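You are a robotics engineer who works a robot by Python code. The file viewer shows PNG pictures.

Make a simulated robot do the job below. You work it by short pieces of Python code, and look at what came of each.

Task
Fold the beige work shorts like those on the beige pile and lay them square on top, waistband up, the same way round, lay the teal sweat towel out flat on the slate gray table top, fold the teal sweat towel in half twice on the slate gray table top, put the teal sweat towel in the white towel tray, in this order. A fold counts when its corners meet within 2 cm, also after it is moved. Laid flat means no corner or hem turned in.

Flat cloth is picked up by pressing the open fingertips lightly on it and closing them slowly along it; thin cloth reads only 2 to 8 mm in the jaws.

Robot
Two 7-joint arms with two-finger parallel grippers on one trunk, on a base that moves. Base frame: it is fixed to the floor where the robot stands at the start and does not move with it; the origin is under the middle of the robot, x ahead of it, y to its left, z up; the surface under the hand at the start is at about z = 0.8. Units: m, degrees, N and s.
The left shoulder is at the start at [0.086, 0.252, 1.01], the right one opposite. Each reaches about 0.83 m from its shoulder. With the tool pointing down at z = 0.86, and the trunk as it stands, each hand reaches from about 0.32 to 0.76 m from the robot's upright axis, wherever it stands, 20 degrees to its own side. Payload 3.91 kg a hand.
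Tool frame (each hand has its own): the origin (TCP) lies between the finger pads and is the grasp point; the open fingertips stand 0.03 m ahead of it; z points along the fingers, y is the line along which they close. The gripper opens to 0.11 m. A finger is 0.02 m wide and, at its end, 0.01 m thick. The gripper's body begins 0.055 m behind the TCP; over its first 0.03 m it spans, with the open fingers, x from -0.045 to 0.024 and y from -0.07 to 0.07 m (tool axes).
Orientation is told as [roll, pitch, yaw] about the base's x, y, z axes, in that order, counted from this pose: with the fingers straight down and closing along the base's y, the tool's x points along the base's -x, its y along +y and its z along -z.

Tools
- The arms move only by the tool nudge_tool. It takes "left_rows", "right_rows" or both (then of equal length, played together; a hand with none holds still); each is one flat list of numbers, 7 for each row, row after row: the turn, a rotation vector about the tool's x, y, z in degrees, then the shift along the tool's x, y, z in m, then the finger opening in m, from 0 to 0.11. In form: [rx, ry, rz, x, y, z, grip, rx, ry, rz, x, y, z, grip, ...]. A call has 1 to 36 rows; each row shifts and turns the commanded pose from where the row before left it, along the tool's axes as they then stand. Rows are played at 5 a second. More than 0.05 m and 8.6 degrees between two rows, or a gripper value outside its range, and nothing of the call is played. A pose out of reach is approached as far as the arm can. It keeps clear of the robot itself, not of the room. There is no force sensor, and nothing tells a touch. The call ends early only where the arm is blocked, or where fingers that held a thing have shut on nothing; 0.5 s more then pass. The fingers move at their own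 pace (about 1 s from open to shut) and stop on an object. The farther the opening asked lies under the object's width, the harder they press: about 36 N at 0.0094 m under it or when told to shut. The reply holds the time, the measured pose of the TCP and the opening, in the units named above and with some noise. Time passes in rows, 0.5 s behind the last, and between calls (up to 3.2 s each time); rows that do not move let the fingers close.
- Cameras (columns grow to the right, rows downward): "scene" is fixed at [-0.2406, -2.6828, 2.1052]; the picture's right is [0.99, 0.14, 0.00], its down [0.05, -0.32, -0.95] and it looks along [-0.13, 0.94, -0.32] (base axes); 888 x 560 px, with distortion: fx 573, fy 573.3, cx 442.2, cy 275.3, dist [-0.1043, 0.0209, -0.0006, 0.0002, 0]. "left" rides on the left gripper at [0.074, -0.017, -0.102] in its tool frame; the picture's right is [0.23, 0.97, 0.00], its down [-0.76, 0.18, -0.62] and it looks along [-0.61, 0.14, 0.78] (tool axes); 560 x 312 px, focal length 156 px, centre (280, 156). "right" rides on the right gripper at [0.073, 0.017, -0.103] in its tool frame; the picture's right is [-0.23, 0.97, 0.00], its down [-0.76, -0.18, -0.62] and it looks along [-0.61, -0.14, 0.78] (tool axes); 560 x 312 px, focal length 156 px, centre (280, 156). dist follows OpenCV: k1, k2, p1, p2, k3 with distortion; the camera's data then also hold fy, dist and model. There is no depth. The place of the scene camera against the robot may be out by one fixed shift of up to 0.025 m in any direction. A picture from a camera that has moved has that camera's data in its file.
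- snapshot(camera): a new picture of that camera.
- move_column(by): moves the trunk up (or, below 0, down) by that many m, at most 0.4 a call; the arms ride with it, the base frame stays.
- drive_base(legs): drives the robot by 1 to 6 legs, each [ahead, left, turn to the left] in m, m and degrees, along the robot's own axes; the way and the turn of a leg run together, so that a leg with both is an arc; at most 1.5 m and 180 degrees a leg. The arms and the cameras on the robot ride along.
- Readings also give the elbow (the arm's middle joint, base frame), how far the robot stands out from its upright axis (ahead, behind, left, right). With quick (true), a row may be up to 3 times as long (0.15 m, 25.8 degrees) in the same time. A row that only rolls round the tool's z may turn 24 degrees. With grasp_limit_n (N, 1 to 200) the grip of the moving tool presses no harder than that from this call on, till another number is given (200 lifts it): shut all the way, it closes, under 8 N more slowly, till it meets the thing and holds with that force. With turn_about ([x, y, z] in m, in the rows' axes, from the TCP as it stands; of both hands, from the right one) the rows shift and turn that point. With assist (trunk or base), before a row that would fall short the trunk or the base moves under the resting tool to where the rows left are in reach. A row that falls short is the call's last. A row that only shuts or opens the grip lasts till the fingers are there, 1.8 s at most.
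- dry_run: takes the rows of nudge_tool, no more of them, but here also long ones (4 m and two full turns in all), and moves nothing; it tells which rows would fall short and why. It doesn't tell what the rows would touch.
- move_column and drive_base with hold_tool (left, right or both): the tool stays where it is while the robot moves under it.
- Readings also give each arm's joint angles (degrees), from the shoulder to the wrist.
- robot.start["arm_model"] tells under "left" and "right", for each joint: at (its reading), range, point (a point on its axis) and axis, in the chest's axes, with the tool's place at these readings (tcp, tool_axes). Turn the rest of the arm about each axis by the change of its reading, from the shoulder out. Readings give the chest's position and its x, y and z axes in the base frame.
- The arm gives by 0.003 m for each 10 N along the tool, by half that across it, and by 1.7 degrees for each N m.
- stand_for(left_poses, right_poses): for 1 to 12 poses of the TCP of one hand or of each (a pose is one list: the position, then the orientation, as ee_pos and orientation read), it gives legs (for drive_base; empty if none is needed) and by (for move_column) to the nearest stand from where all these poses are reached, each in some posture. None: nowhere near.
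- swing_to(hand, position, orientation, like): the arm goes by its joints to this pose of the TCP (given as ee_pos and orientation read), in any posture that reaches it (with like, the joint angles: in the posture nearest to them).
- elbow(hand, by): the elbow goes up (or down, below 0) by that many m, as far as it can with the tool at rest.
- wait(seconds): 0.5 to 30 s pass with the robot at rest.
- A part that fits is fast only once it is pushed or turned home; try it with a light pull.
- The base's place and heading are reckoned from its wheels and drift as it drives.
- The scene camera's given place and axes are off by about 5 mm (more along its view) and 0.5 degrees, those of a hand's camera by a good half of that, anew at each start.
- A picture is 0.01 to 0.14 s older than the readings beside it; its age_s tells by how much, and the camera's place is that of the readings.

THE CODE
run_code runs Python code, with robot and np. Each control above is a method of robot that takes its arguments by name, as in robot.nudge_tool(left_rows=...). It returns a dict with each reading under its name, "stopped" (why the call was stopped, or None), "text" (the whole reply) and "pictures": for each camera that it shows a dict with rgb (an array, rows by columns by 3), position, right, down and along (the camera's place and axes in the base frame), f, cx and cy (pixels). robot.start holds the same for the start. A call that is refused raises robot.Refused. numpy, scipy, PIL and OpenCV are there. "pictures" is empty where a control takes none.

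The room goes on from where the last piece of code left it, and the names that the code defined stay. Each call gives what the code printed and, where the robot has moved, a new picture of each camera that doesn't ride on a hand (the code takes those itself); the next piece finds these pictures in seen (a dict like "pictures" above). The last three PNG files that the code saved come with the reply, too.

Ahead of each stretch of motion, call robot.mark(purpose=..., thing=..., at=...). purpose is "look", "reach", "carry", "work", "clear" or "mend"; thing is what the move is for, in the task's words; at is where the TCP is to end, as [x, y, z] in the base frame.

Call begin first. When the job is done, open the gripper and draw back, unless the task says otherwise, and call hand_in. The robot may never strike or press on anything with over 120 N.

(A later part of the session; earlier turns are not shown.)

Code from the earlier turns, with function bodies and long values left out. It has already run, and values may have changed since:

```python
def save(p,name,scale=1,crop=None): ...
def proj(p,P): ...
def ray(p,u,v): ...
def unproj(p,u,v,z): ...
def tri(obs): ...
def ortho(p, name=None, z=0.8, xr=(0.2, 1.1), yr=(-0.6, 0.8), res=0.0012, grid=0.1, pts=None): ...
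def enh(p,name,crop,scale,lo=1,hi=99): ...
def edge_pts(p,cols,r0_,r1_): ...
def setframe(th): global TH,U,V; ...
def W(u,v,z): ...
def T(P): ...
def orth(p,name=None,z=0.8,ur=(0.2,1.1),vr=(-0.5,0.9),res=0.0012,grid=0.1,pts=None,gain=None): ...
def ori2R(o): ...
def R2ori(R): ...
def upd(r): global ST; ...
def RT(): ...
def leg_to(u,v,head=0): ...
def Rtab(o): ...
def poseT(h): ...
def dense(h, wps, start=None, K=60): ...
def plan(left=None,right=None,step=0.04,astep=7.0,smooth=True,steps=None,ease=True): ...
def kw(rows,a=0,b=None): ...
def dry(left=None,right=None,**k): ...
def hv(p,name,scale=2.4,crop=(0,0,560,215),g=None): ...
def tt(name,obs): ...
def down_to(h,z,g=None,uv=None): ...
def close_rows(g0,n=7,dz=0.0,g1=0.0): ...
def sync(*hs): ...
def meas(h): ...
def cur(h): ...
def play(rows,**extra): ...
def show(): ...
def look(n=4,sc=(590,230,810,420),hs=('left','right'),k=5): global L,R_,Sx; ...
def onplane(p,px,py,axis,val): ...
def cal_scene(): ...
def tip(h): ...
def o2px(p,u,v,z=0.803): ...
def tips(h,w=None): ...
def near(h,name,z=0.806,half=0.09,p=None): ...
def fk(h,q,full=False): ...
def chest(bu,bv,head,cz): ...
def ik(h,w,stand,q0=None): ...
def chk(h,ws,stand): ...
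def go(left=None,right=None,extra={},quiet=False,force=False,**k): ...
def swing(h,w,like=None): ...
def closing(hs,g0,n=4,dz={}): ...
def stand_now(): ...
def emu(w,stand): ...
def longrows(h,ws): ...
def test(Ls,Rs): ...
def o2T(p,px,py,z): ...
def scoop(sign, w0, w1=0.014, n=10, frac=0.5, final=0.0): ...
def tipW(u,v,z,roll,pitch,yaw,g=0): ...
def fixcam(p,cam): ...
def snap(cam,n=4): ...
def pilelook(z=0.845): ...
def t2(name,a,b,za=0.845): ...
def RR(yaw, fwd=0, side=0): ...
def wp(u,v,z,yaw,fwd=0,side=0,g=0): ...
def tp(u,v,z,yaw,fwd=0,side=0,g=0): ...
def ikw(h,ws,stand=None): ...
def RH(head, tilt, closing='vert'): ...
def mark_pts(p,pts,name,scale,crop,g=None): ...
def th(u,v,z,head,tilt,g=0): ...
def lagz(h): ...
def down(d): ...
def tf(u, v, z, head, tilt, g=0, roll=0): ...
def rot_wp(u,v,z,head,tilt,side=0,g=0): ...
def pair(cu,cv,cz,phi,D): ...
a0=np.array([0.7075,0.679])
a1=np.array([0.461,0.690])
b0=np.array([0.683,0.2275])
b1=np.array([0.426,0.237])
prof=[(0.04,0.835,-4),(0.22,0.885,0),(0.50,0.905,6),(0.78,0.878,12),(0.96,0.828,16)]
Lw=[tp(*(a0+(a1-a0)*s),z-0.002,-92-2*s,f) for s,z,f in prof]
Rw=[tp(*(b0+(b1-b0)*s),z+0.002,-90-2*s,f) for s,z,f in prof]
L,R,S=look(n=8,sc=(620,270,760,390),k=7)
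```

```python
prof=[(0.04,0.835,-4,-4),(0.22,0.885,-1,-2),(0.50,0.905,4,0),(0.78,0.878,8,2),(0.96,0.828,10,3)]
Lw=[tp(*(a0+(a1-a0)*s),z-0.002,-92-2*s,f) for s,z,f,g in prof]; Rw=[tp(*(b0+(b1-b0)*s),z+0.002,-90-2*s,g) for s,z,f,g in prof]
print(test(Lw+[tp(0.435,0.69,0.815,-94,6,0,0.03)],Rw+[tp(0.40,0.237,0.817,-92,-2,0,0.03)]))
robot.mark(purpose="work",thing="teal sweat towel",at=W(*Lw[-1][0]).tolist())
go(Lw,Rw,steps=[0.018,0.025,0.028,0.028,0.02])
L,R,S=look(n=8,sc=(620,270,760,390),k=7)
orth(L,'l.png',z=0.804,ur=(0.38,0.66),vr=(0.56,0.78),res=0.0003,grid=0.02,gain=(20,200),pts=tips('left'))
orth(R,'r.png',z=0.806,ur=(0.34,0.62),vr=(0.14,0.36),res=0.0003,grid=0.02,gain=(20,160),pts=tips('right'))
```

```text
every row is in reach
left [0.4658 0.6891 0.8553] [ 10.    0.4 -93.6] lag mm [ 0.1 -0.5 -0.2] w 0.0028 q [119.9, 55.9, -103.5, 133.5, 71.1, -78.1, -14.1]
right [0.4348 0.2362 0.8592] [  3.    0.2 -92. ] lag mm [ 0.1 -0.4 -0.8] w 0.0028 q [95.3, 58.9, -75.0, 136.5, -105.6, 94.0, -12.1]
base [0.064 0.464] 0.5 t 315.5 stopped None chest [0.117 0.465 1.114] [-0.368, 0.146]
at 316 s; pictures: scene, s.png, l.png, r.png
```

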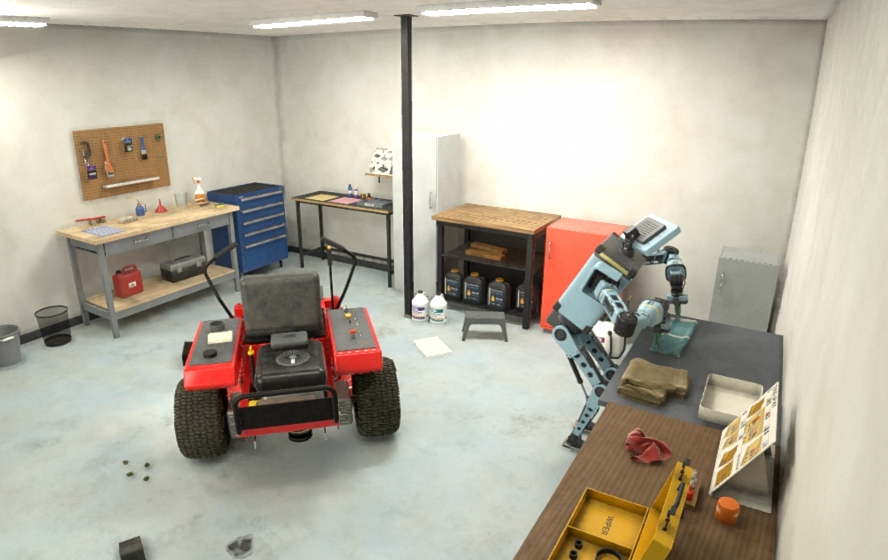

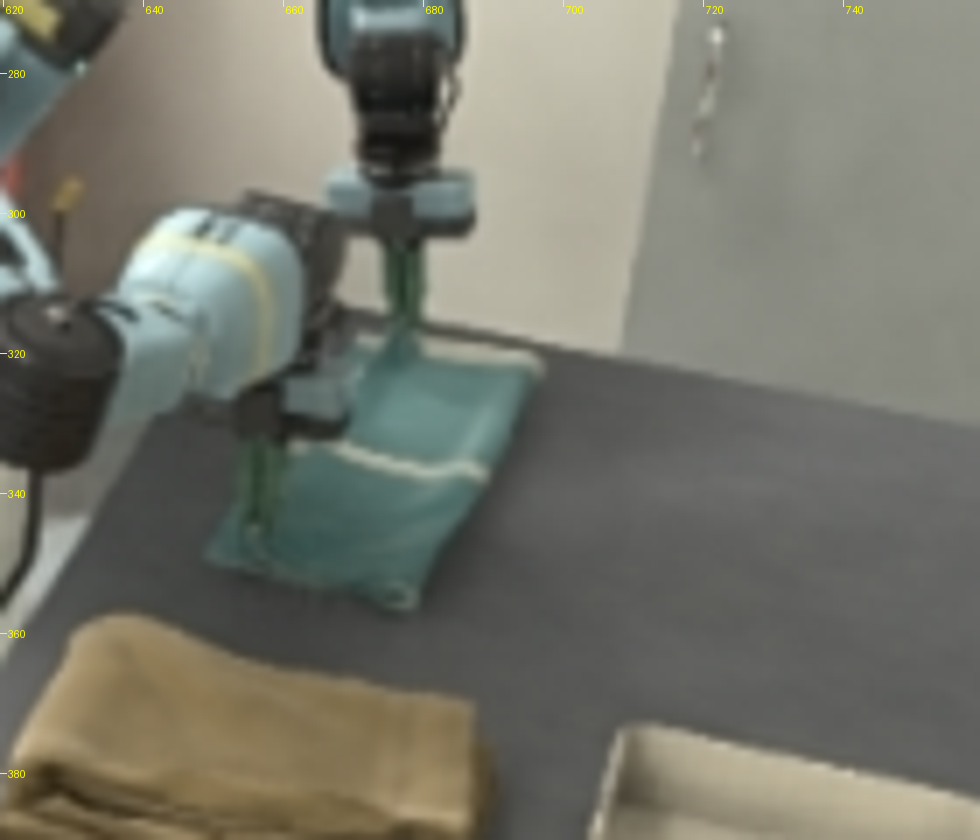

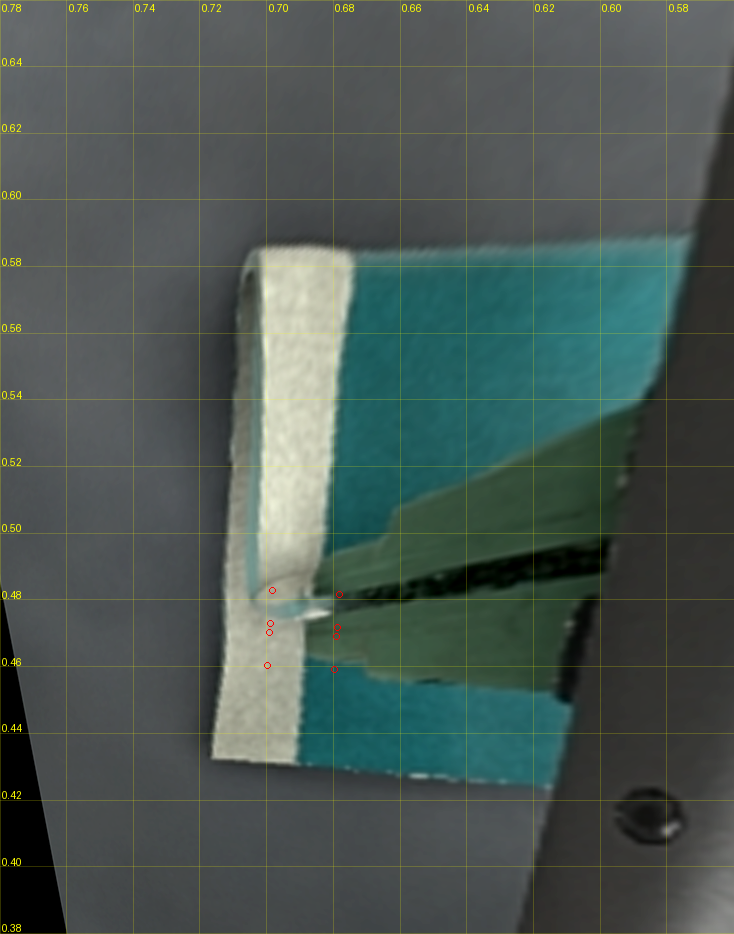

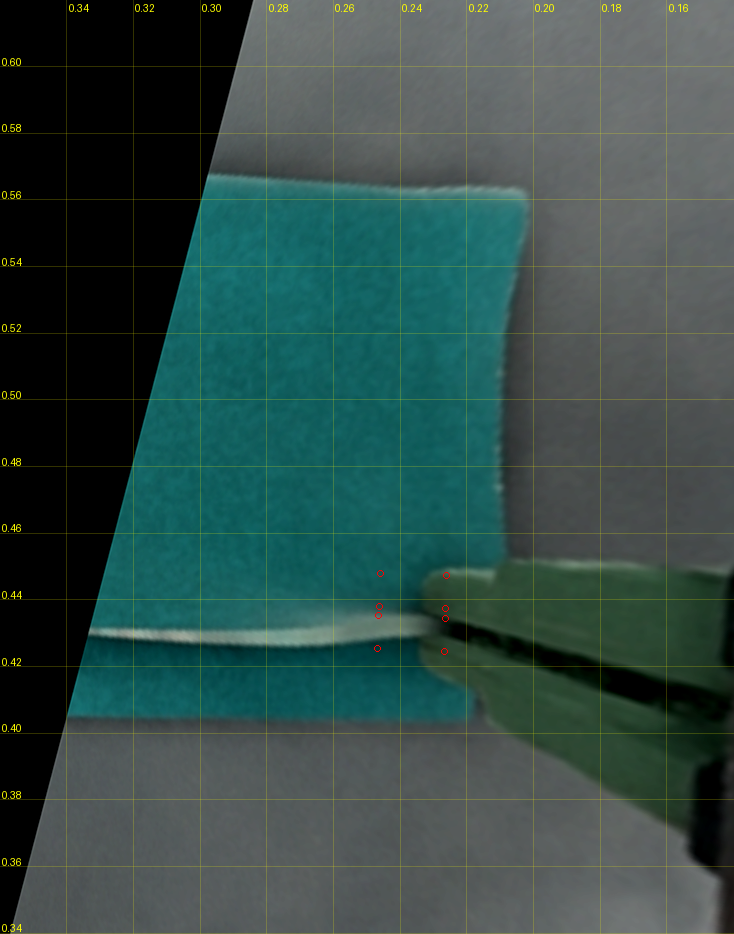

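```python
Lw=[tp(0.452,0.692,0.812,-94,10,0,0)]; Rw=[tp(0.423,0.236,0.816,-92,2,0,0)]
robot.mark(purpose="work",thing="teal sweat towel",at=W(*Lw[-1][0]).tolist())
go(Lw,Rw,step=0.01)
Lw=[tp(0.440,0.692,0.812,-94,9,0,0.022),tp(0.430,0.692,0.816,-94,7,0,0.04),tp(0.445,0.690,0.86,-94,4,0,0.046),tp(0.485,0.685,0.91,-94,2,0,0.046)]
Rw=[tp(0.411,0.236,0.816,-92,0,0,0.022),tp(0.401,0.236,0.820,-92,-2,0,0.04),tp(0.415,0.232,0.864,-92,-1,0,0.046),tp(0.46,0.215,0.914,-92,0,0,0.046)]
robot.mark(purpose="clear",thing="teal sweat towel",at=W(*Lw[-1][0]).tolist())
go(Lw,Rw,steps=[0.006,0.007,0.025,0.035])
L,R,S=look(n=8,sc=(620,270,760,390),k=7)
orth(L,'l.png',z=0.806,ur=(0.38,0.66),vr=(0.46,0.78),res=0.0003,grid=0.02,gain=(20,200))
orth(R,'r.png',z=0.808,ur=(0.34,0.62),vr=(0.14,0.40),res=0.0003,grid=0.02,gain=(20,160))
```

```text
left [0.4471 0.6915 0.8417] [ 10.    0.4 -93.7] lag mm [ 0.3 -0.5  0.2] w 0.0028 q [117.9, 57.3, -104.7, 136.6, 67.5, -77.9, -11.8]
right [0.4228 0.2354 0.8456] [  2.   -0.3 -91.9] lag mm [ 0.8 -0.6 -0.4] w 0.0028 q [93.3, 59.3, -76.2, 137.6, -107.4, 93.4, -11.4]
base [0.064 0.464] 0.5 t 316.7 stopped None chest [0.117 0.465 1.114] [-0.368, 0.146]
left [0.4849 0.6849 0.9403] [  1.9   0.  -94.2] lag mm [ 0.9 -0.1  0.3] w 0.0473 q [127.6, 52.8, -94.3, 125.0, 93.4, -88.3, -22.8]
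right [0.4609 0.2147 0.9439] [  0.1  -0.1 -91.9] lag mm [ 0.9 -0.3 -0.1] w 0.0469 q [105.5, 59.4, -67.8, 130.2, -89.1, 102.4, -18.0]
base [0.064 0.464] 0.5 t 319.1 stopped None chest [0.117 0.465 1.114] [-0.368, 0.146]
at 319 s; pictures: scene, s.png, l.png, r.png
```

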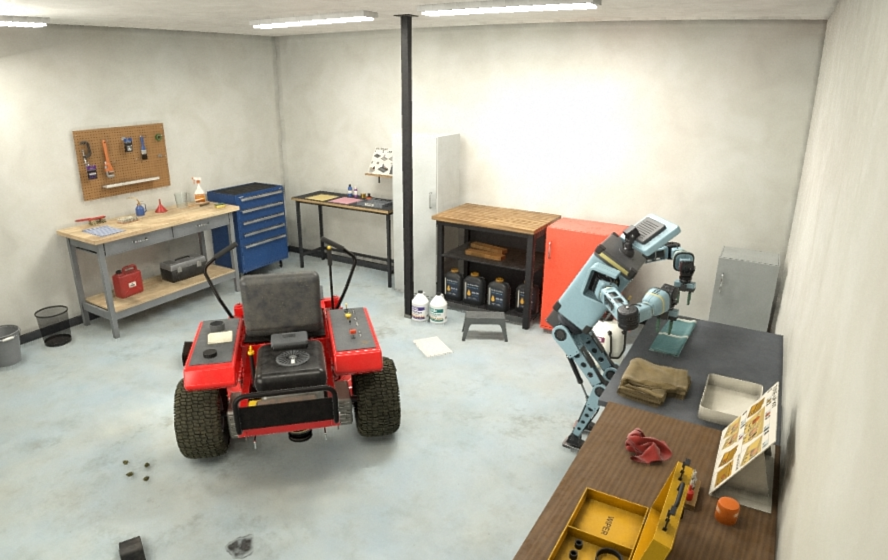

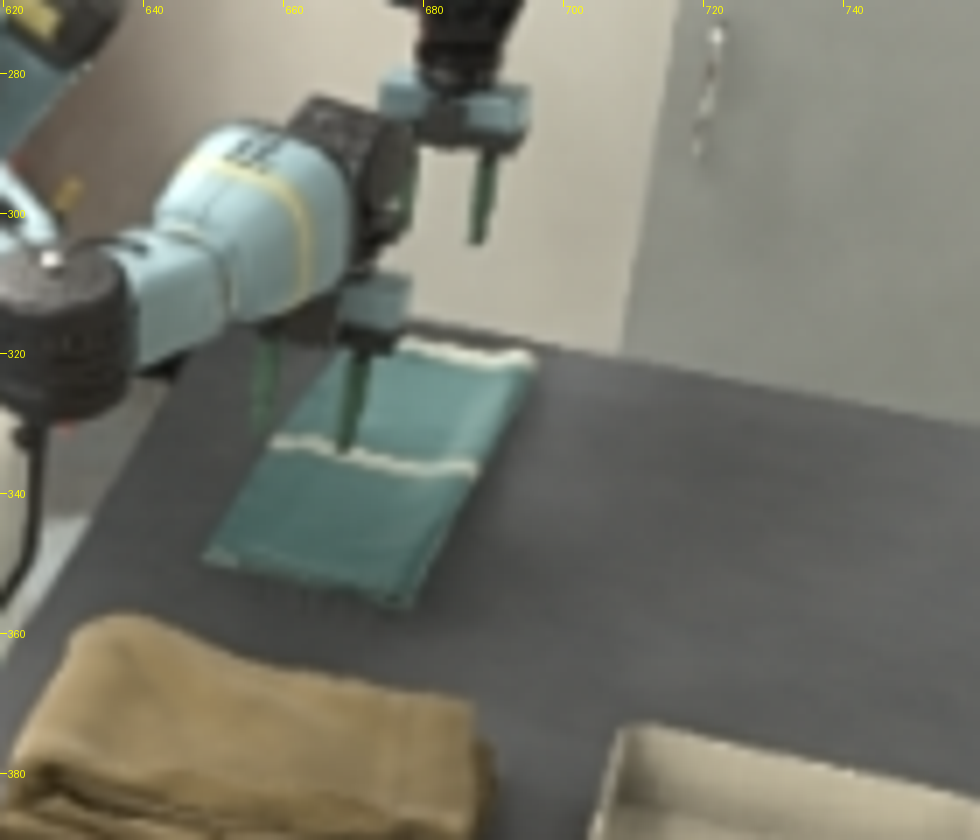

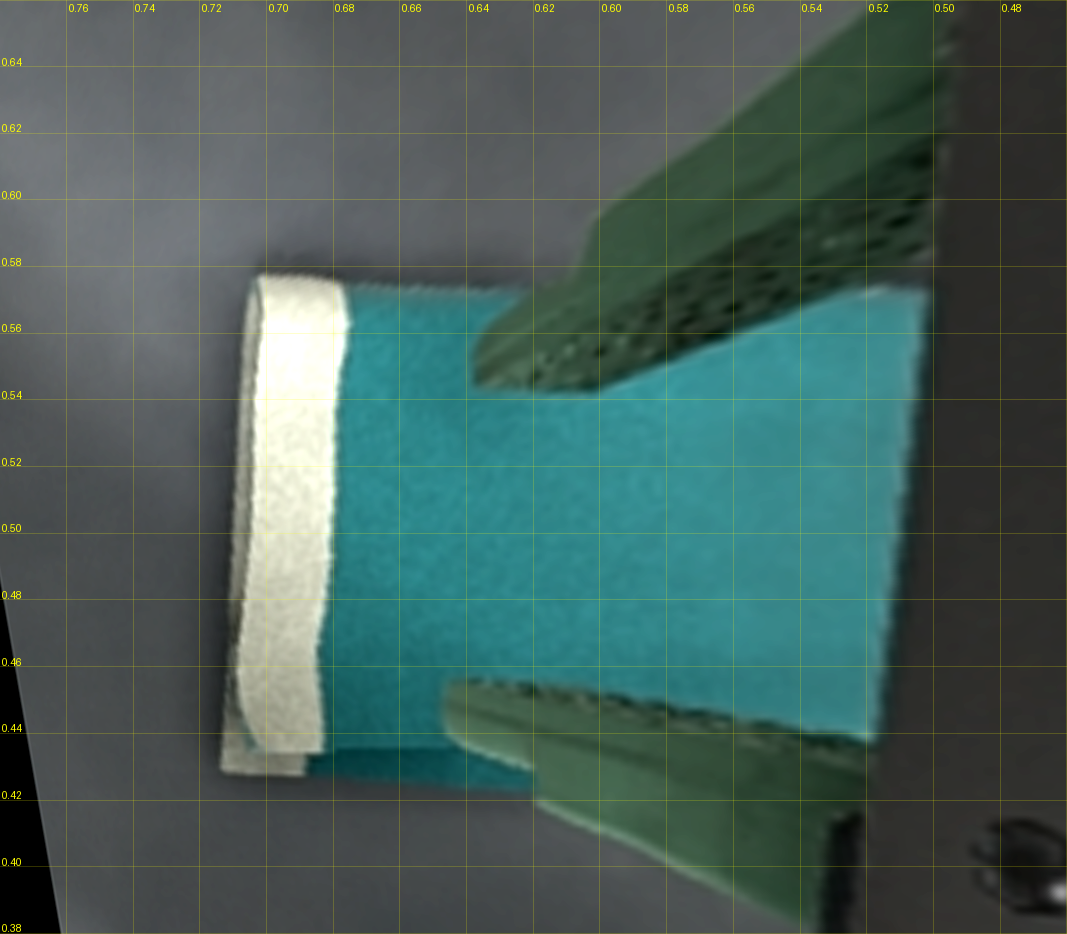

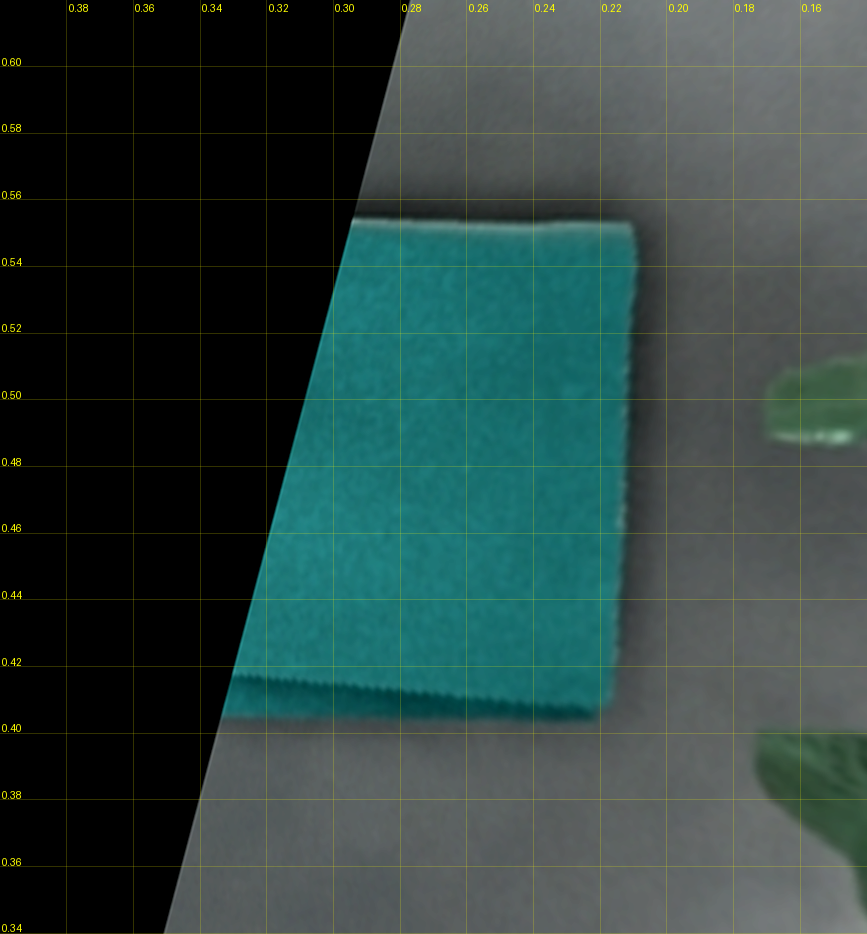

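```python
Lp13,Rp13,Sp13=snap('left',12),snap('right',12),snap('scene',16)
hv(Sp13,'s.png',18,(642,310,702,362),g=(40,220))
hv(Lp13,'l.png',6,(160,50,380,190),g=(10,220)); hv(Rp13,'r.png',6,(150,0,370,140),g=(10,160))
```

```text
at 319 s; pictures: s.png, l.png, r.png
```

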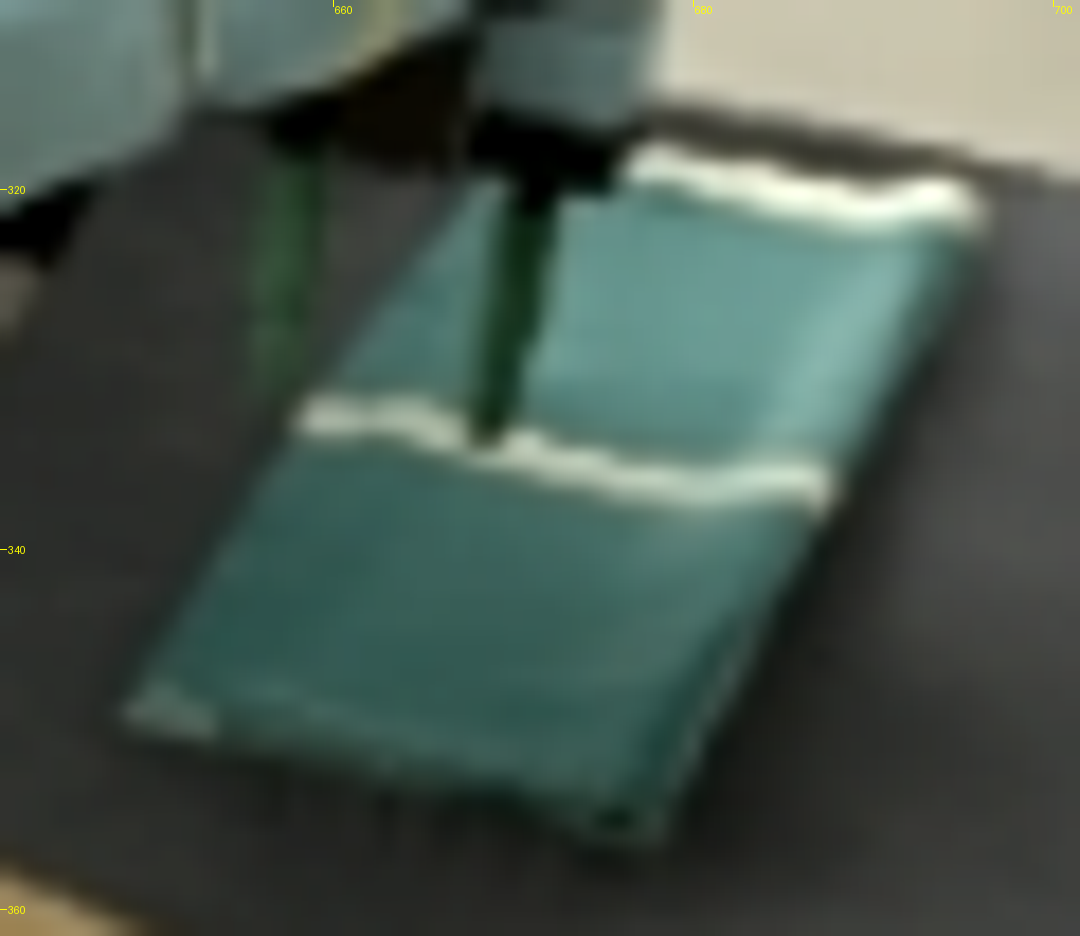

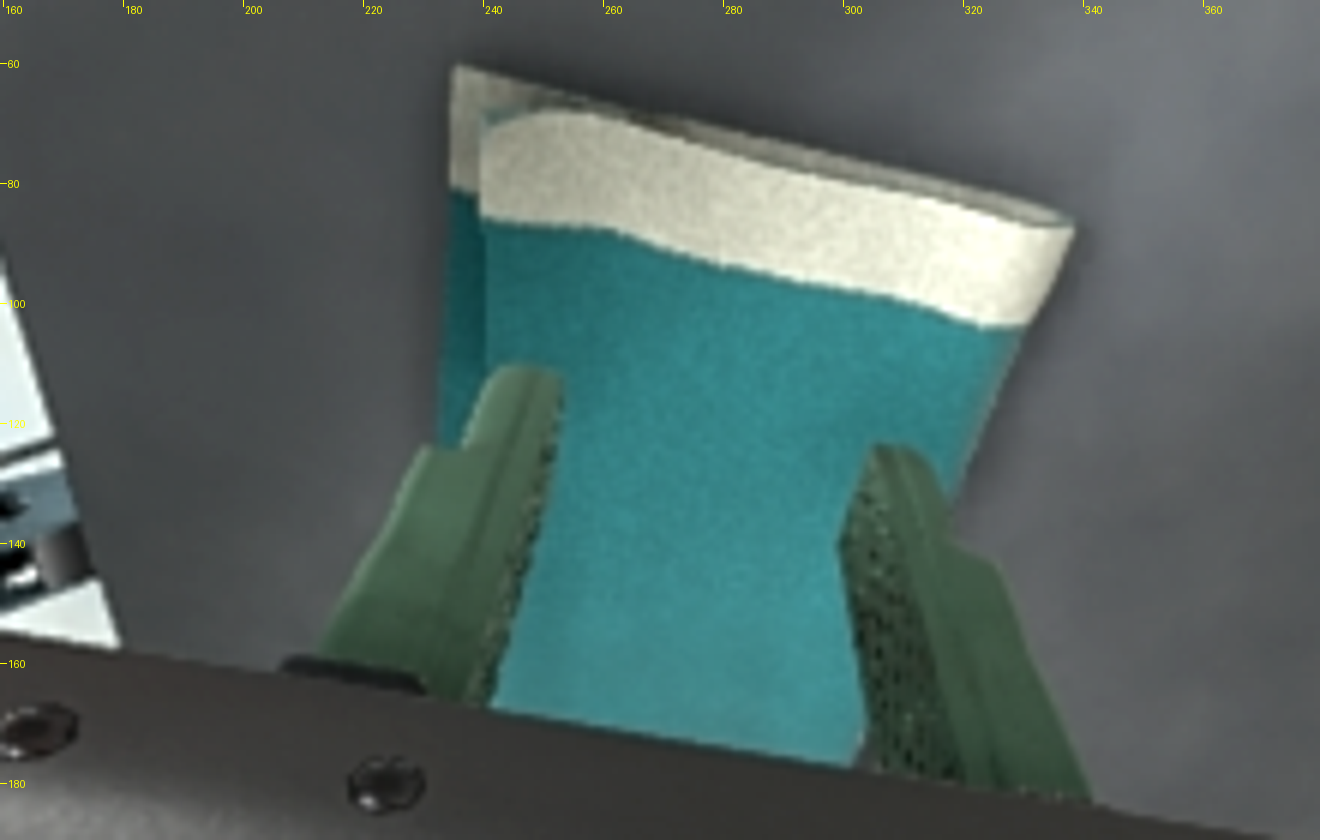

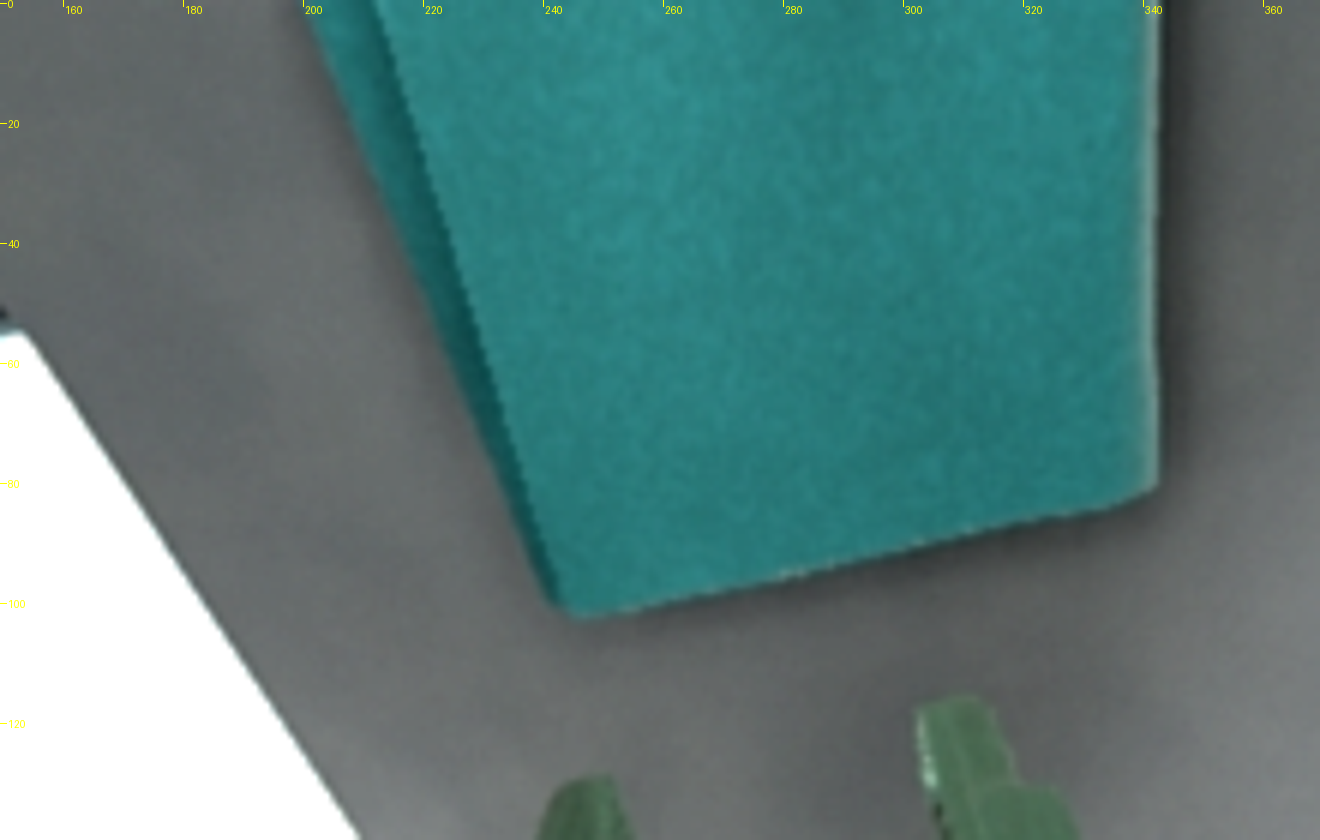

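```python
for z in (0.808,0.814): print('upper L',o2T(Lp13,239.5,68,z))
print('lower L',o2T(Lp13,235,60,0.803),'fold L',o2T(Lp13,338,87,0.81))
print('upper R',o2T(Rp13,244,102.5,0.811),'lower R',o2T(Rp13,240,99,0.805),'fold R',o2T(Rp13,342,81,0.813))
for st in [(0.03,0.33,0,1.114),(0.05,0.33,0,1.114)]:
    print(st)
    ikw('left',[tp(0.50,0.705,0.803,-4,0,-7),tp(0.49,0.46,0.96,-4,0,0),tp(0.475,0.245,0.825,-4,0,12),tp(0.43,0.43,0.803,-93,7,0),tp(0.45,0.43,1.08,-90,10,0)],st)
    ikw('right',[tp(0.42,0.245,0.803,-93,7,0),tp(0.45,0.24,1.08,-90,10,0)],st)
st=(0.09,-0.16,0,1.114)
ikw('left',[tp(0.86,-0.065,0.97,-90,40,0),tp(0.76,-0.065,0.82,-90,15,0)],st)
ikw('right',[tp(0.86,-0.255,0.97,-90,40,0),tp(0.76,-0.255,0.82,-90,15,0)],st)
```

```text
upper L [0.4346 0.7063 0.808 ]
upper L [0.4354 0.7077 0.814 ]
lower L [0.4281 0.7136 0.803 ] fold L [0.5743 0.7042 0.81  ]
upper R [0.4079 0.2186 0.811 ] lower R [0.4023 0.2234 0.805 ] fold R [0.5511 0.212  0.813 ]
(0.03, 0.33, 0, 1.114)
   left [0.5, 0.709, 0.833, -6.983, -0.487, -3.97] OK  [110, 69, -95, 104, 90, -75, 30] elb [0.24 0.88 1.08] wr [0.5  0.73 1.02]
   left [0.49, 0.46, 0.99, 0.0, 0.0, -4.0] OK  [129, 35, -92, 109, 101, -92, 70] elb [0.38 0.75 1.16] wr [0.49 0.46 1.18]
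   left [0.475, 0.239, 0.854, 11.972, 0.831, -3.913] OK  [117, -10, -102, 75, 92, -90, 81] elb [0.42 0.5  1.1 ] wr [0.47 0.2  1.04]
   left [0.426, 0.43, 0.833, 6.991, 0.365, -92.978] OK  [124, 29, -114, 124, 77, -70, 4] elb [0.4  0.72 1.13] wr [0.4  0.43 1.02]
   left [0.445, 0.43, 1.11, 10.0, 0.0, -90.0] OK  [149, 31, -91, 114, 111, -92, -8] elb [0.35 0.73 1.26] wr [0.41 0.43 1.3 ]
   right [0.416, 0.245, 0.833, 6.991, 0.365, -92.978] OK  [95, 30, -84, 124, -115, 97, 5] elb [ 0.38 -0.06  1.  ] wr [0.39 0.25 1.02]
   right [0.445, 0.24, 1.11, 10.0, 0.0, -90.0] OK  [126, 25, -65, 113, -80, 113, -1] elb [ 0.4  -0.04  1.17] wr [0.41 0.24 1.3 ]
(0.05, 0.33, 0, 1.114)
   left [0.5, 0.709, 0.833, -6.983, -0.487, -3.97] OK  [110, 72, -96, 109, 90, -74, 32] elb [0.24 0.89 1.09] wr [0.5  0.73 1.02]
   left [0.49, 0.46, 0.99, 0.0, 0.0, -4.0] OK  [130, 36, -92, 113, 102, -91, 73] elb [0.39 0.75 1.17] wr [0.49 0.46 1.18]
   left [0.475, 0.239, 0.854, 11.972, 0.831, -3.913] OK  [118, -9, -103, 80, 93, -90, 85] elb [0.44 0.5  1.1 ] wr [0.47 0.2  1.04]
   left [0.426, 0.43, 0.833, 6.991, 0.365, -92.978] OK  [126, 28, -116, 128, 76, -69, 9] elb [0.42 0.71 1.14] wr [0.4  0.43 1.02]
   left [0.445, 0.43, 1.11, 10.0, 0.0, -90.0] OK  [150, 32, -91, 117, 113, -91, -5] elb [0.36 0.73 1.27] wr [0.41 0.43 1.3 ]
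   right [0.416, 0.245, 0.833, 6.991, 0.365, -92.978] OK  [94, 30, -84, 128, -116, 99, 8] elb [ 0.39 -0.06  0.99] wr [0.39 0.25 1.02]
   right [0.445, 0.24, 1.11, 10.0, 0.0, -90.0] OK  [127, 26, -64, 116, -78, 113, 3] elb [ 0.42 -0.04  1.17] wr [0.41 0.24 1.3 ]
   left [0.841, -0.065, 0.993, 40.0, 0.0, -90.0] OK  [125, 12, -100, 59, 70, -61, -35] elb [0.48 0.13 1.15] wr [ 0.72 -0.06  1.14]
   left [0.752, -0.065, 0.849, 15.0, 0.0, -90.0] OK  [115, 14, -101, 64, 81, -70, -37] elb [0.48 0.14 1.09] wr [ 0.7  -0.06  1.03]
   right [0.841, -0.255, 0.993, 40.0, 0.0, -90.0] OK  [116, 12, -82, 59, -124, 69, -40] elb [ 0.49 -0.45  1.11] wr [ 0.72 -0.25  1.14]
   right [0.752, -0.255, 0.849, 15.0, 0.0, -90.0] OK  [106, 14, -83, 64, -113, 79, -40] elb [ 0.48 -0.47  1.05] wr [ 0.7  -0.25  1.03]
at 319 s; pictures: none, as the robot has not moved
```

```python
robot.mark(purpose="reach",thing="teal sweat towel",at=W(0.50,0.70,0.88).tolist())
r=upd(robot.drive_base(legs=[leg_to(0.05,0.32,0.0)],hold_tool='left')); sync(); show()
Lw=[tp(0.497,0.700,0.86,-4,0,-7,0.052)]; Rw=[tp(0.45,-0.035,0.97,-92,0,0,0.052)]
go(Lw,Rw,step=0.035)
L=snap('left',10); Lp14=L
hv(L,'l.png',4,(0,0,400,200),g=(10,220))
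orth(L,'ol.png',z=0.806,ur=(0.40,0.62),vr=(0.40,0.78),res=0.0003,grid=0.02,gain=(20,200),pts=tips('left'))
```

```text
left [0.4845 0.6836 0.9399] [  2.    0.  -94.2] lag mm [0. 0. 0.] w 0.0473 q [126.6, 73.5, -93.4, 119.2, 92.1, -90.5, -48.8]
right [0.4455 0.0652 0.9437] [  0.2  -0.2 -92.3] lag mm [0. 0. 0.] w 0.0469 q [105.4, 59.5, -67.8, 130.2, -89.2, 102.3, -18.0]
base [0.051 0.321] 0.1 t 322.9 stopped None chest [0.103 0.318 1.114] [-0.368, 0.146]
left [0.4973 0.7029 0.8899] [-6.8 -0.5 -3.9] lag mm [ 0.3 -0.8  0.1] w 0.0532 q [119.3, 75.1, -94.1, 111.9, 93.8, -82.0, 32.2]
right [ 0.4501 -0.0359  0.9997] [  0.2   0.2 -92.3] lag mm [ 0.1 -0.9 -0.3] w 0.0528 q [108.3, 73.6, -60.6, 124.1, -82.0, 107.0, -36.6]
base [0.051 0.321] 0.1 t 326.0 stopped None chest [0.104 0.318 1.113] [-0.368, 0.146]
at 326 s; pictures: scene, l.png, ol.png
```

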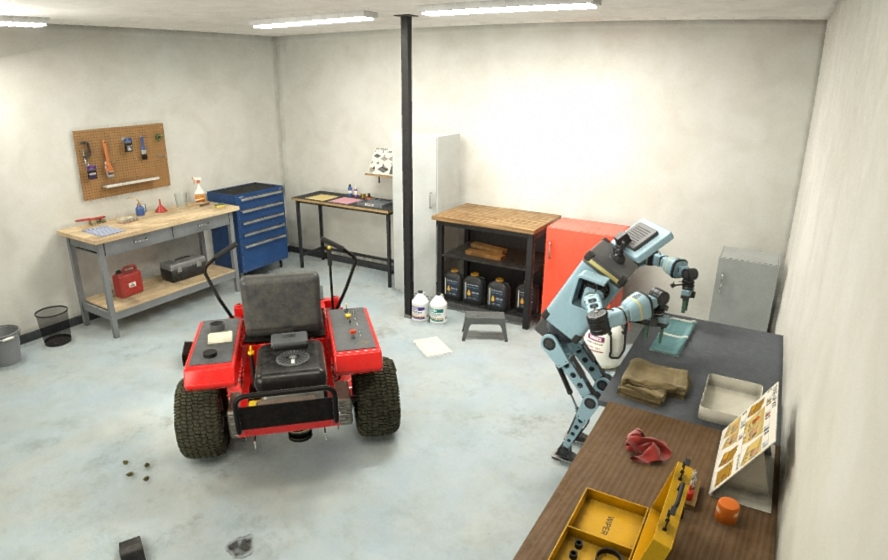

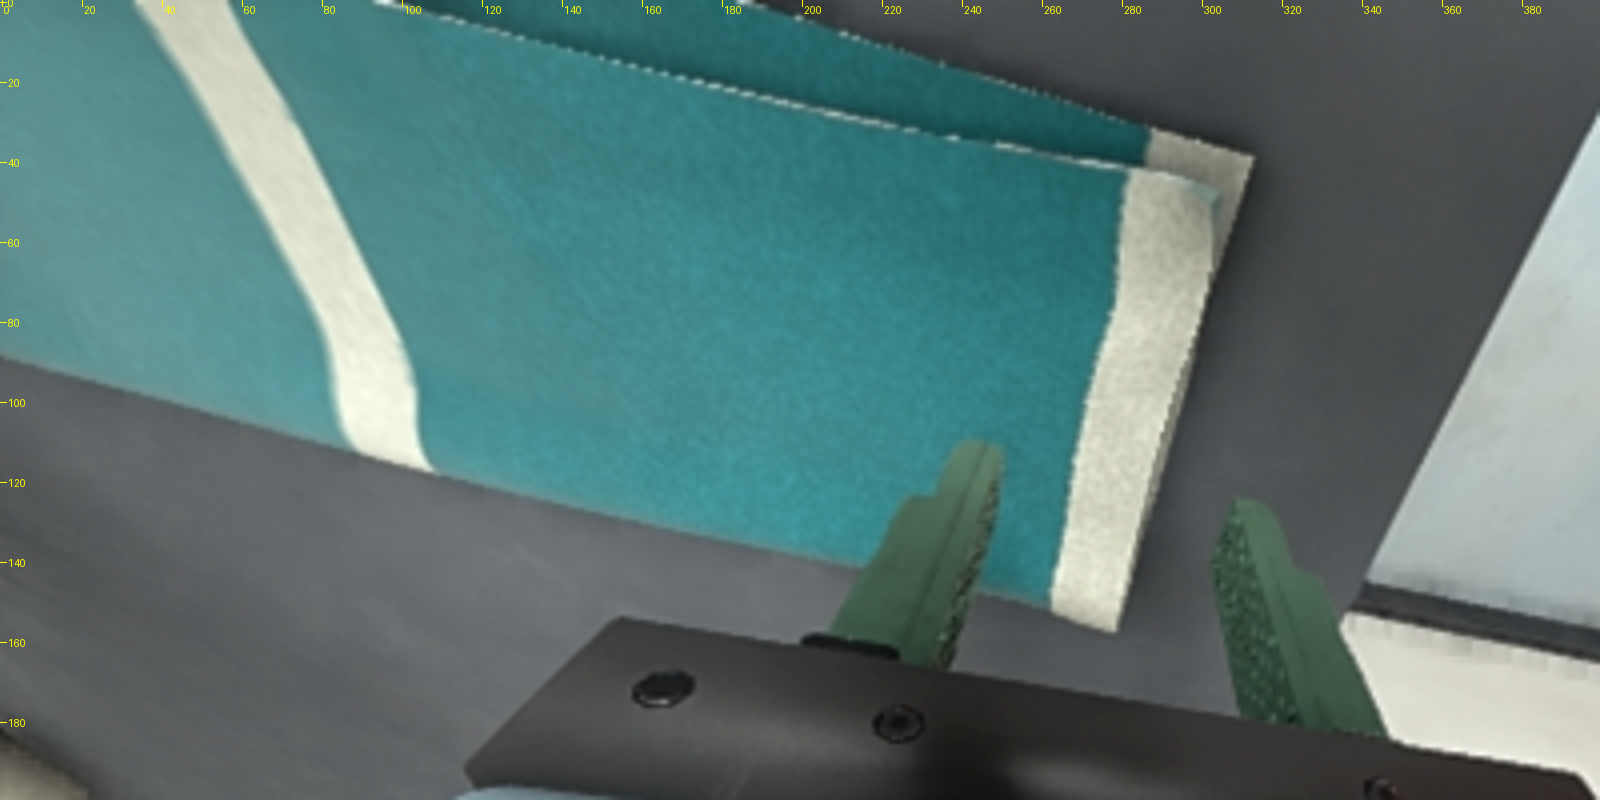

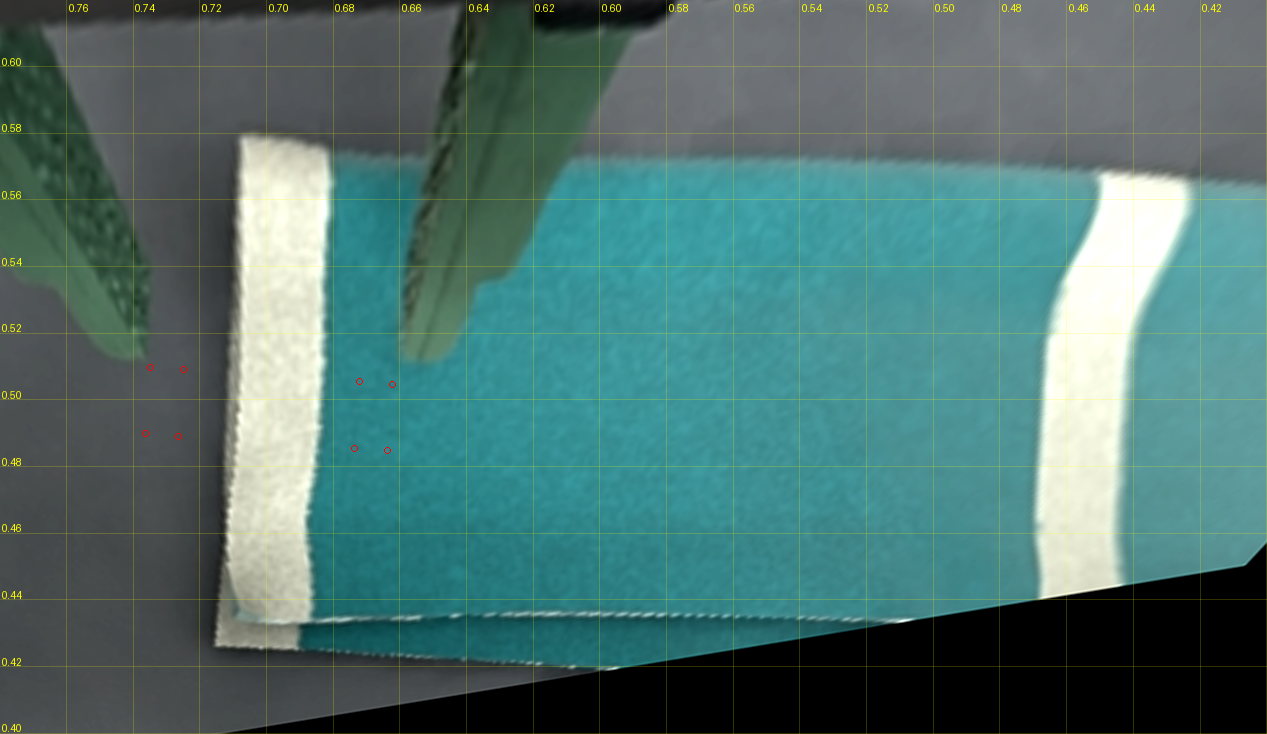

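```python
Lw=[tp(0.492,0.702,0.8025,-3.5,0,-9.5,0.044)]
robot.mark(purpose="reach",thing="teal sweat towel",at=W(*Lw[-1][0]).tolist())
go(Lw,None,step=0.013)
L=near('left','ol.png',z=0.806,half=0.07); hv(L,'l.png',6,(190,30,380,190),g=(10,220))
```

```text
left [0.4917 0.7068 0.8328] [-9.2 -0.7 -3.3] lag mm [-0.3 -0.1  0.7] w 0.0451 q [114.7, 75.6, -99.1, 110.3, 91.8, -72.2, 29.8]
right [ 0.4498 -0.0357  0.9996] [  0.2   0.2 -92.3] lag mm [-0.2 -0.7 -0.4] w 0.0528 q [108.3, 73.6, -60.6, 124.1, -82.0, 106.9, -36.6]
base [0.051 0.321] 0.1 t 327.3 stopped None chest [0.103 0.318 1.114] [-0.368, 0.146]
at 327 s; pictures: scene, ol.png, l.png
```

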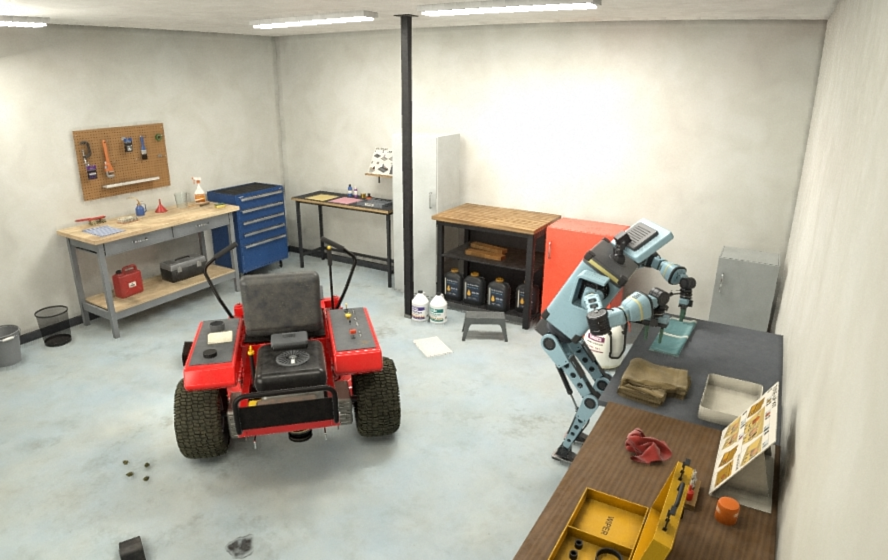

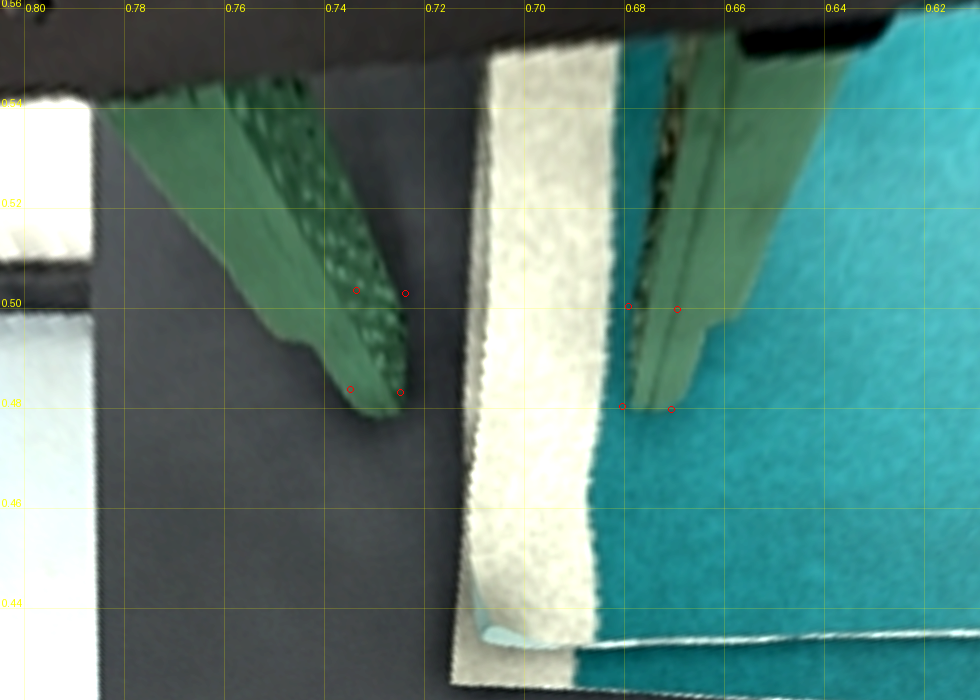

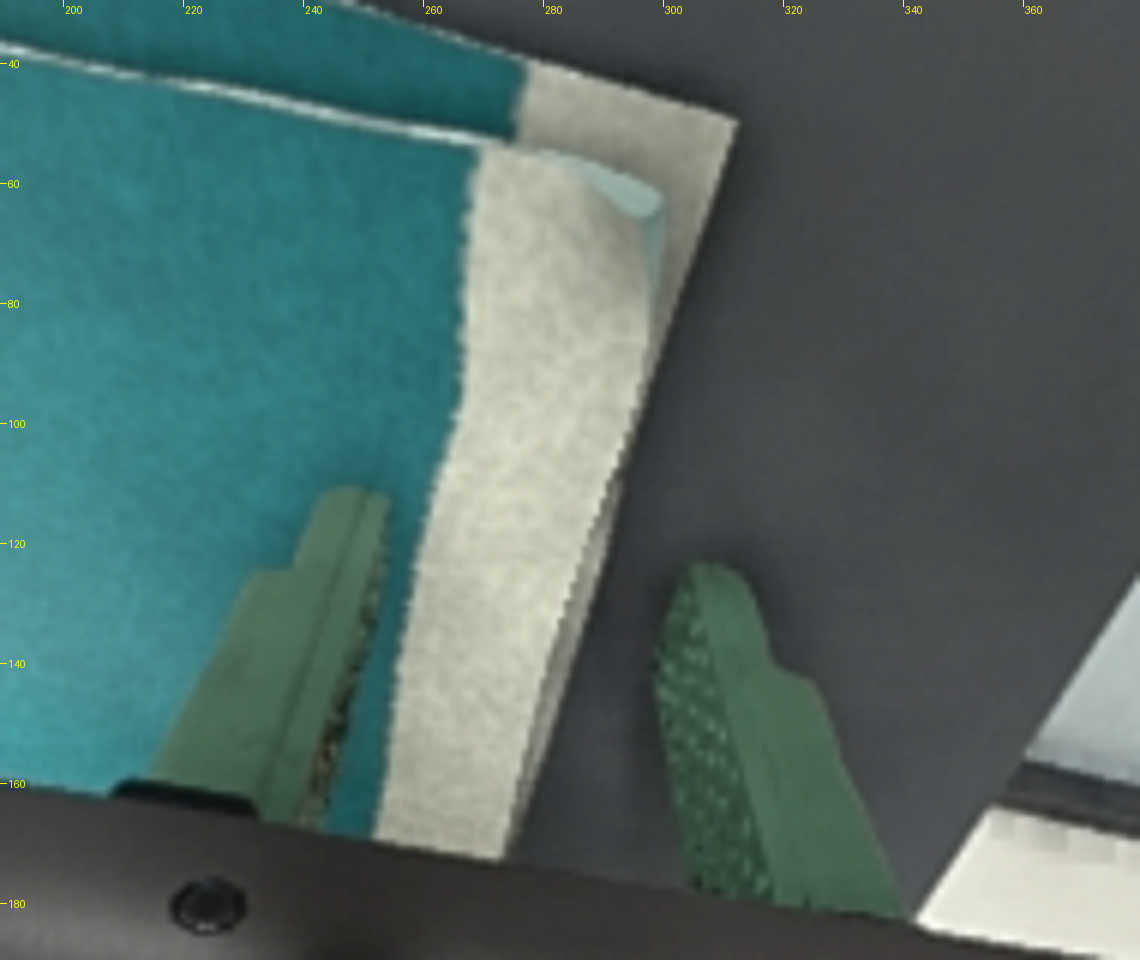

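```python
down({'left':0.0025}); print(lagz('left'))
if lagz('left')<1.2:
    down({'left':0.002}); print(lagz('left'))
if lagz('left')<1.2:
    down({'left':0.002}); print(lagz('left'))
if lagz('left')>=1.2:
    rows=scoop(-1,0.044,0.016,n=8,frac=0.5); rows[:5,5]+=0.0005
    play({'left':rows})
show()
L=snap('left',8); hv(L,'l.png',6,(190,30,380,190),g=(10,220))
```

```text
3.1114319538829704
left [0.4913 0.6916 0.832 ] [-9.6 -0.6 -3.3] lag mm [ 0.2 -1.2  2.6] w 0.0084 q [114.0, 74.4, -98.6, 111.5, 91.4, -71.9, 32.2]
right [ 0.4498 -0.036   0.9995] [  0.2   0.2 -92.3] lag mm [-0.2 -1.  -0.5] w 0.0528 q [108.3, 73.6, -60.6, 124.1, -82.0, 106.9, -36.6]
base [0.051 0.321] 0.1 t 330.4 stopped None chest [0.104 0.318 1.113] [-0.368, 0.146]
at 330 s; pictures: scene, l.png
```

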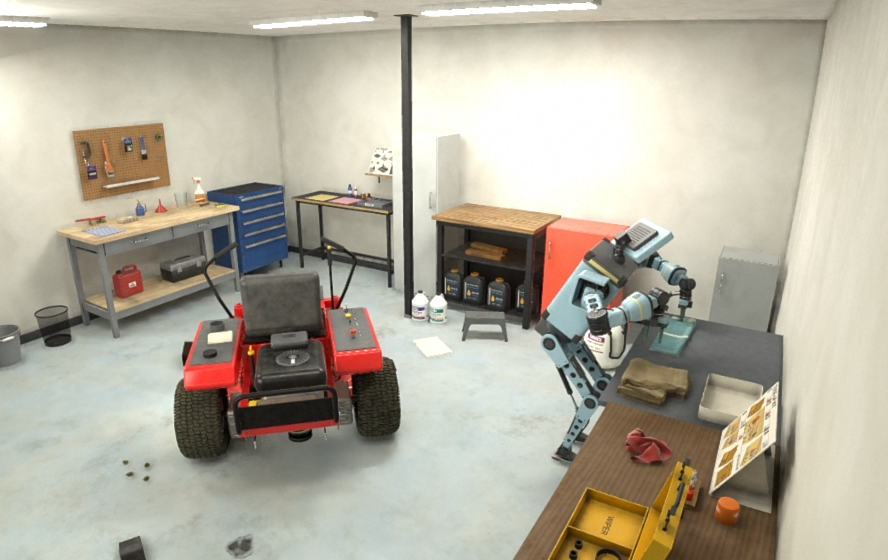

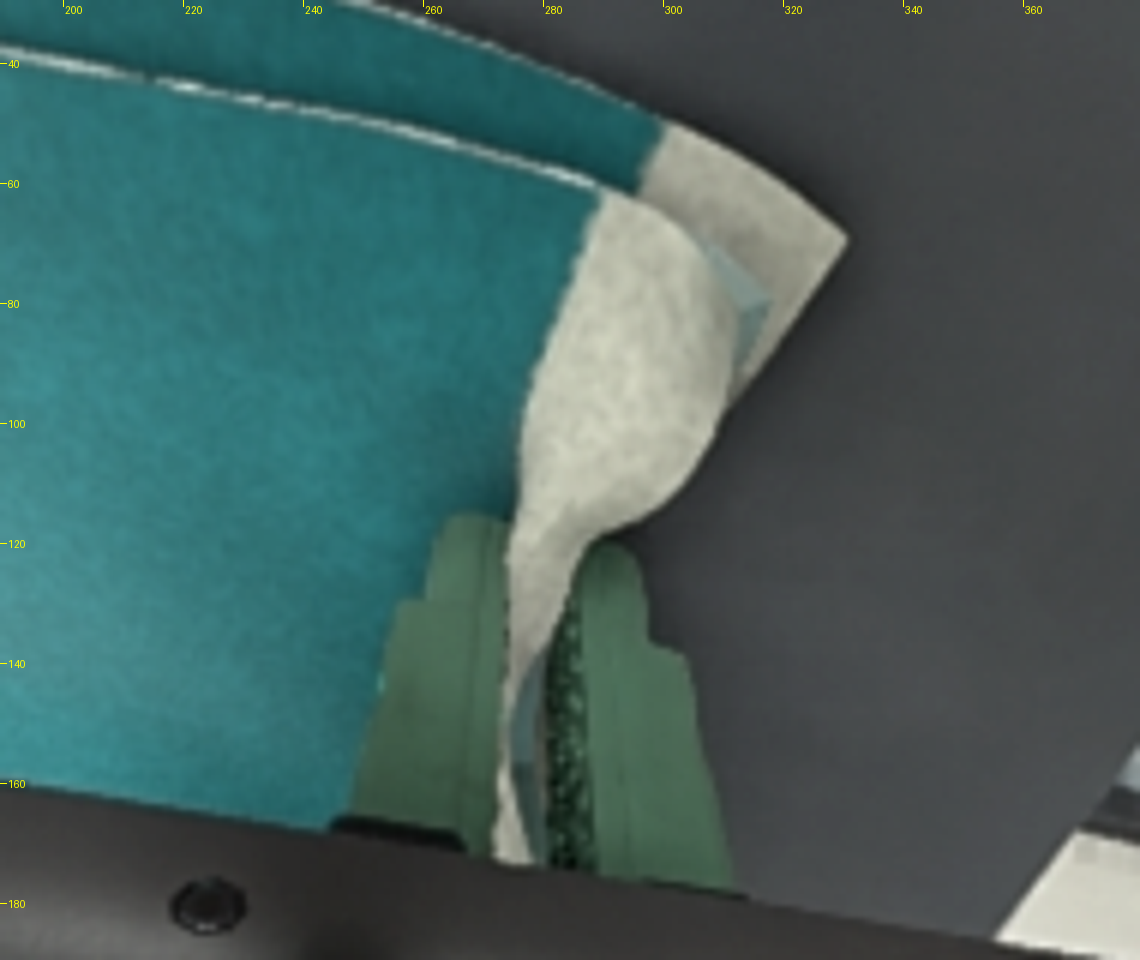

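```python
a0=np.array([0.491,0.687]);a1=np.array([0.466,0.243])
def fw(s,z,side): return tp(*(a0+(a1-a0)*s),z,-3.5,0,side)
Lw=[fw(0.02,0.83,-9),fw(0.17,0.895,-7)]
robot.mark(purpose="work",thing="teal sweat towel",at=W(*fw(1,0.82,10)[0]).tolist())
go(Lw,None,steps=[0.016,0.025])
L,R,S=look(n=6,sc=(640,290,720,370),k=11)
```

```text
left [0.4869 0.6151 0.9246] [-7.  -0.6 -3.3] lag mm [ 0.2 -0.1 -0.2] w 0.0084 q [124.6, 66.9, -94.3, 120.0, 96.1, -83.7, 49.2]
right [ 0.4502 -0.0355  0.9996] [  0.2   0.1 -92.3] lag mm [ 0.2 -0.5 -0.4] w 0.0528 q [108.3, 73.5, -60.6, 124.1, -82.0, 106.9, -36.6]
base [0.051 0.321] 0.1 t 332.1 stopped None chest [0.104 0.318 1.114] [-0.368, 0.146]
at 332 s; pictures: scene, l.png, r.png, s.png
```

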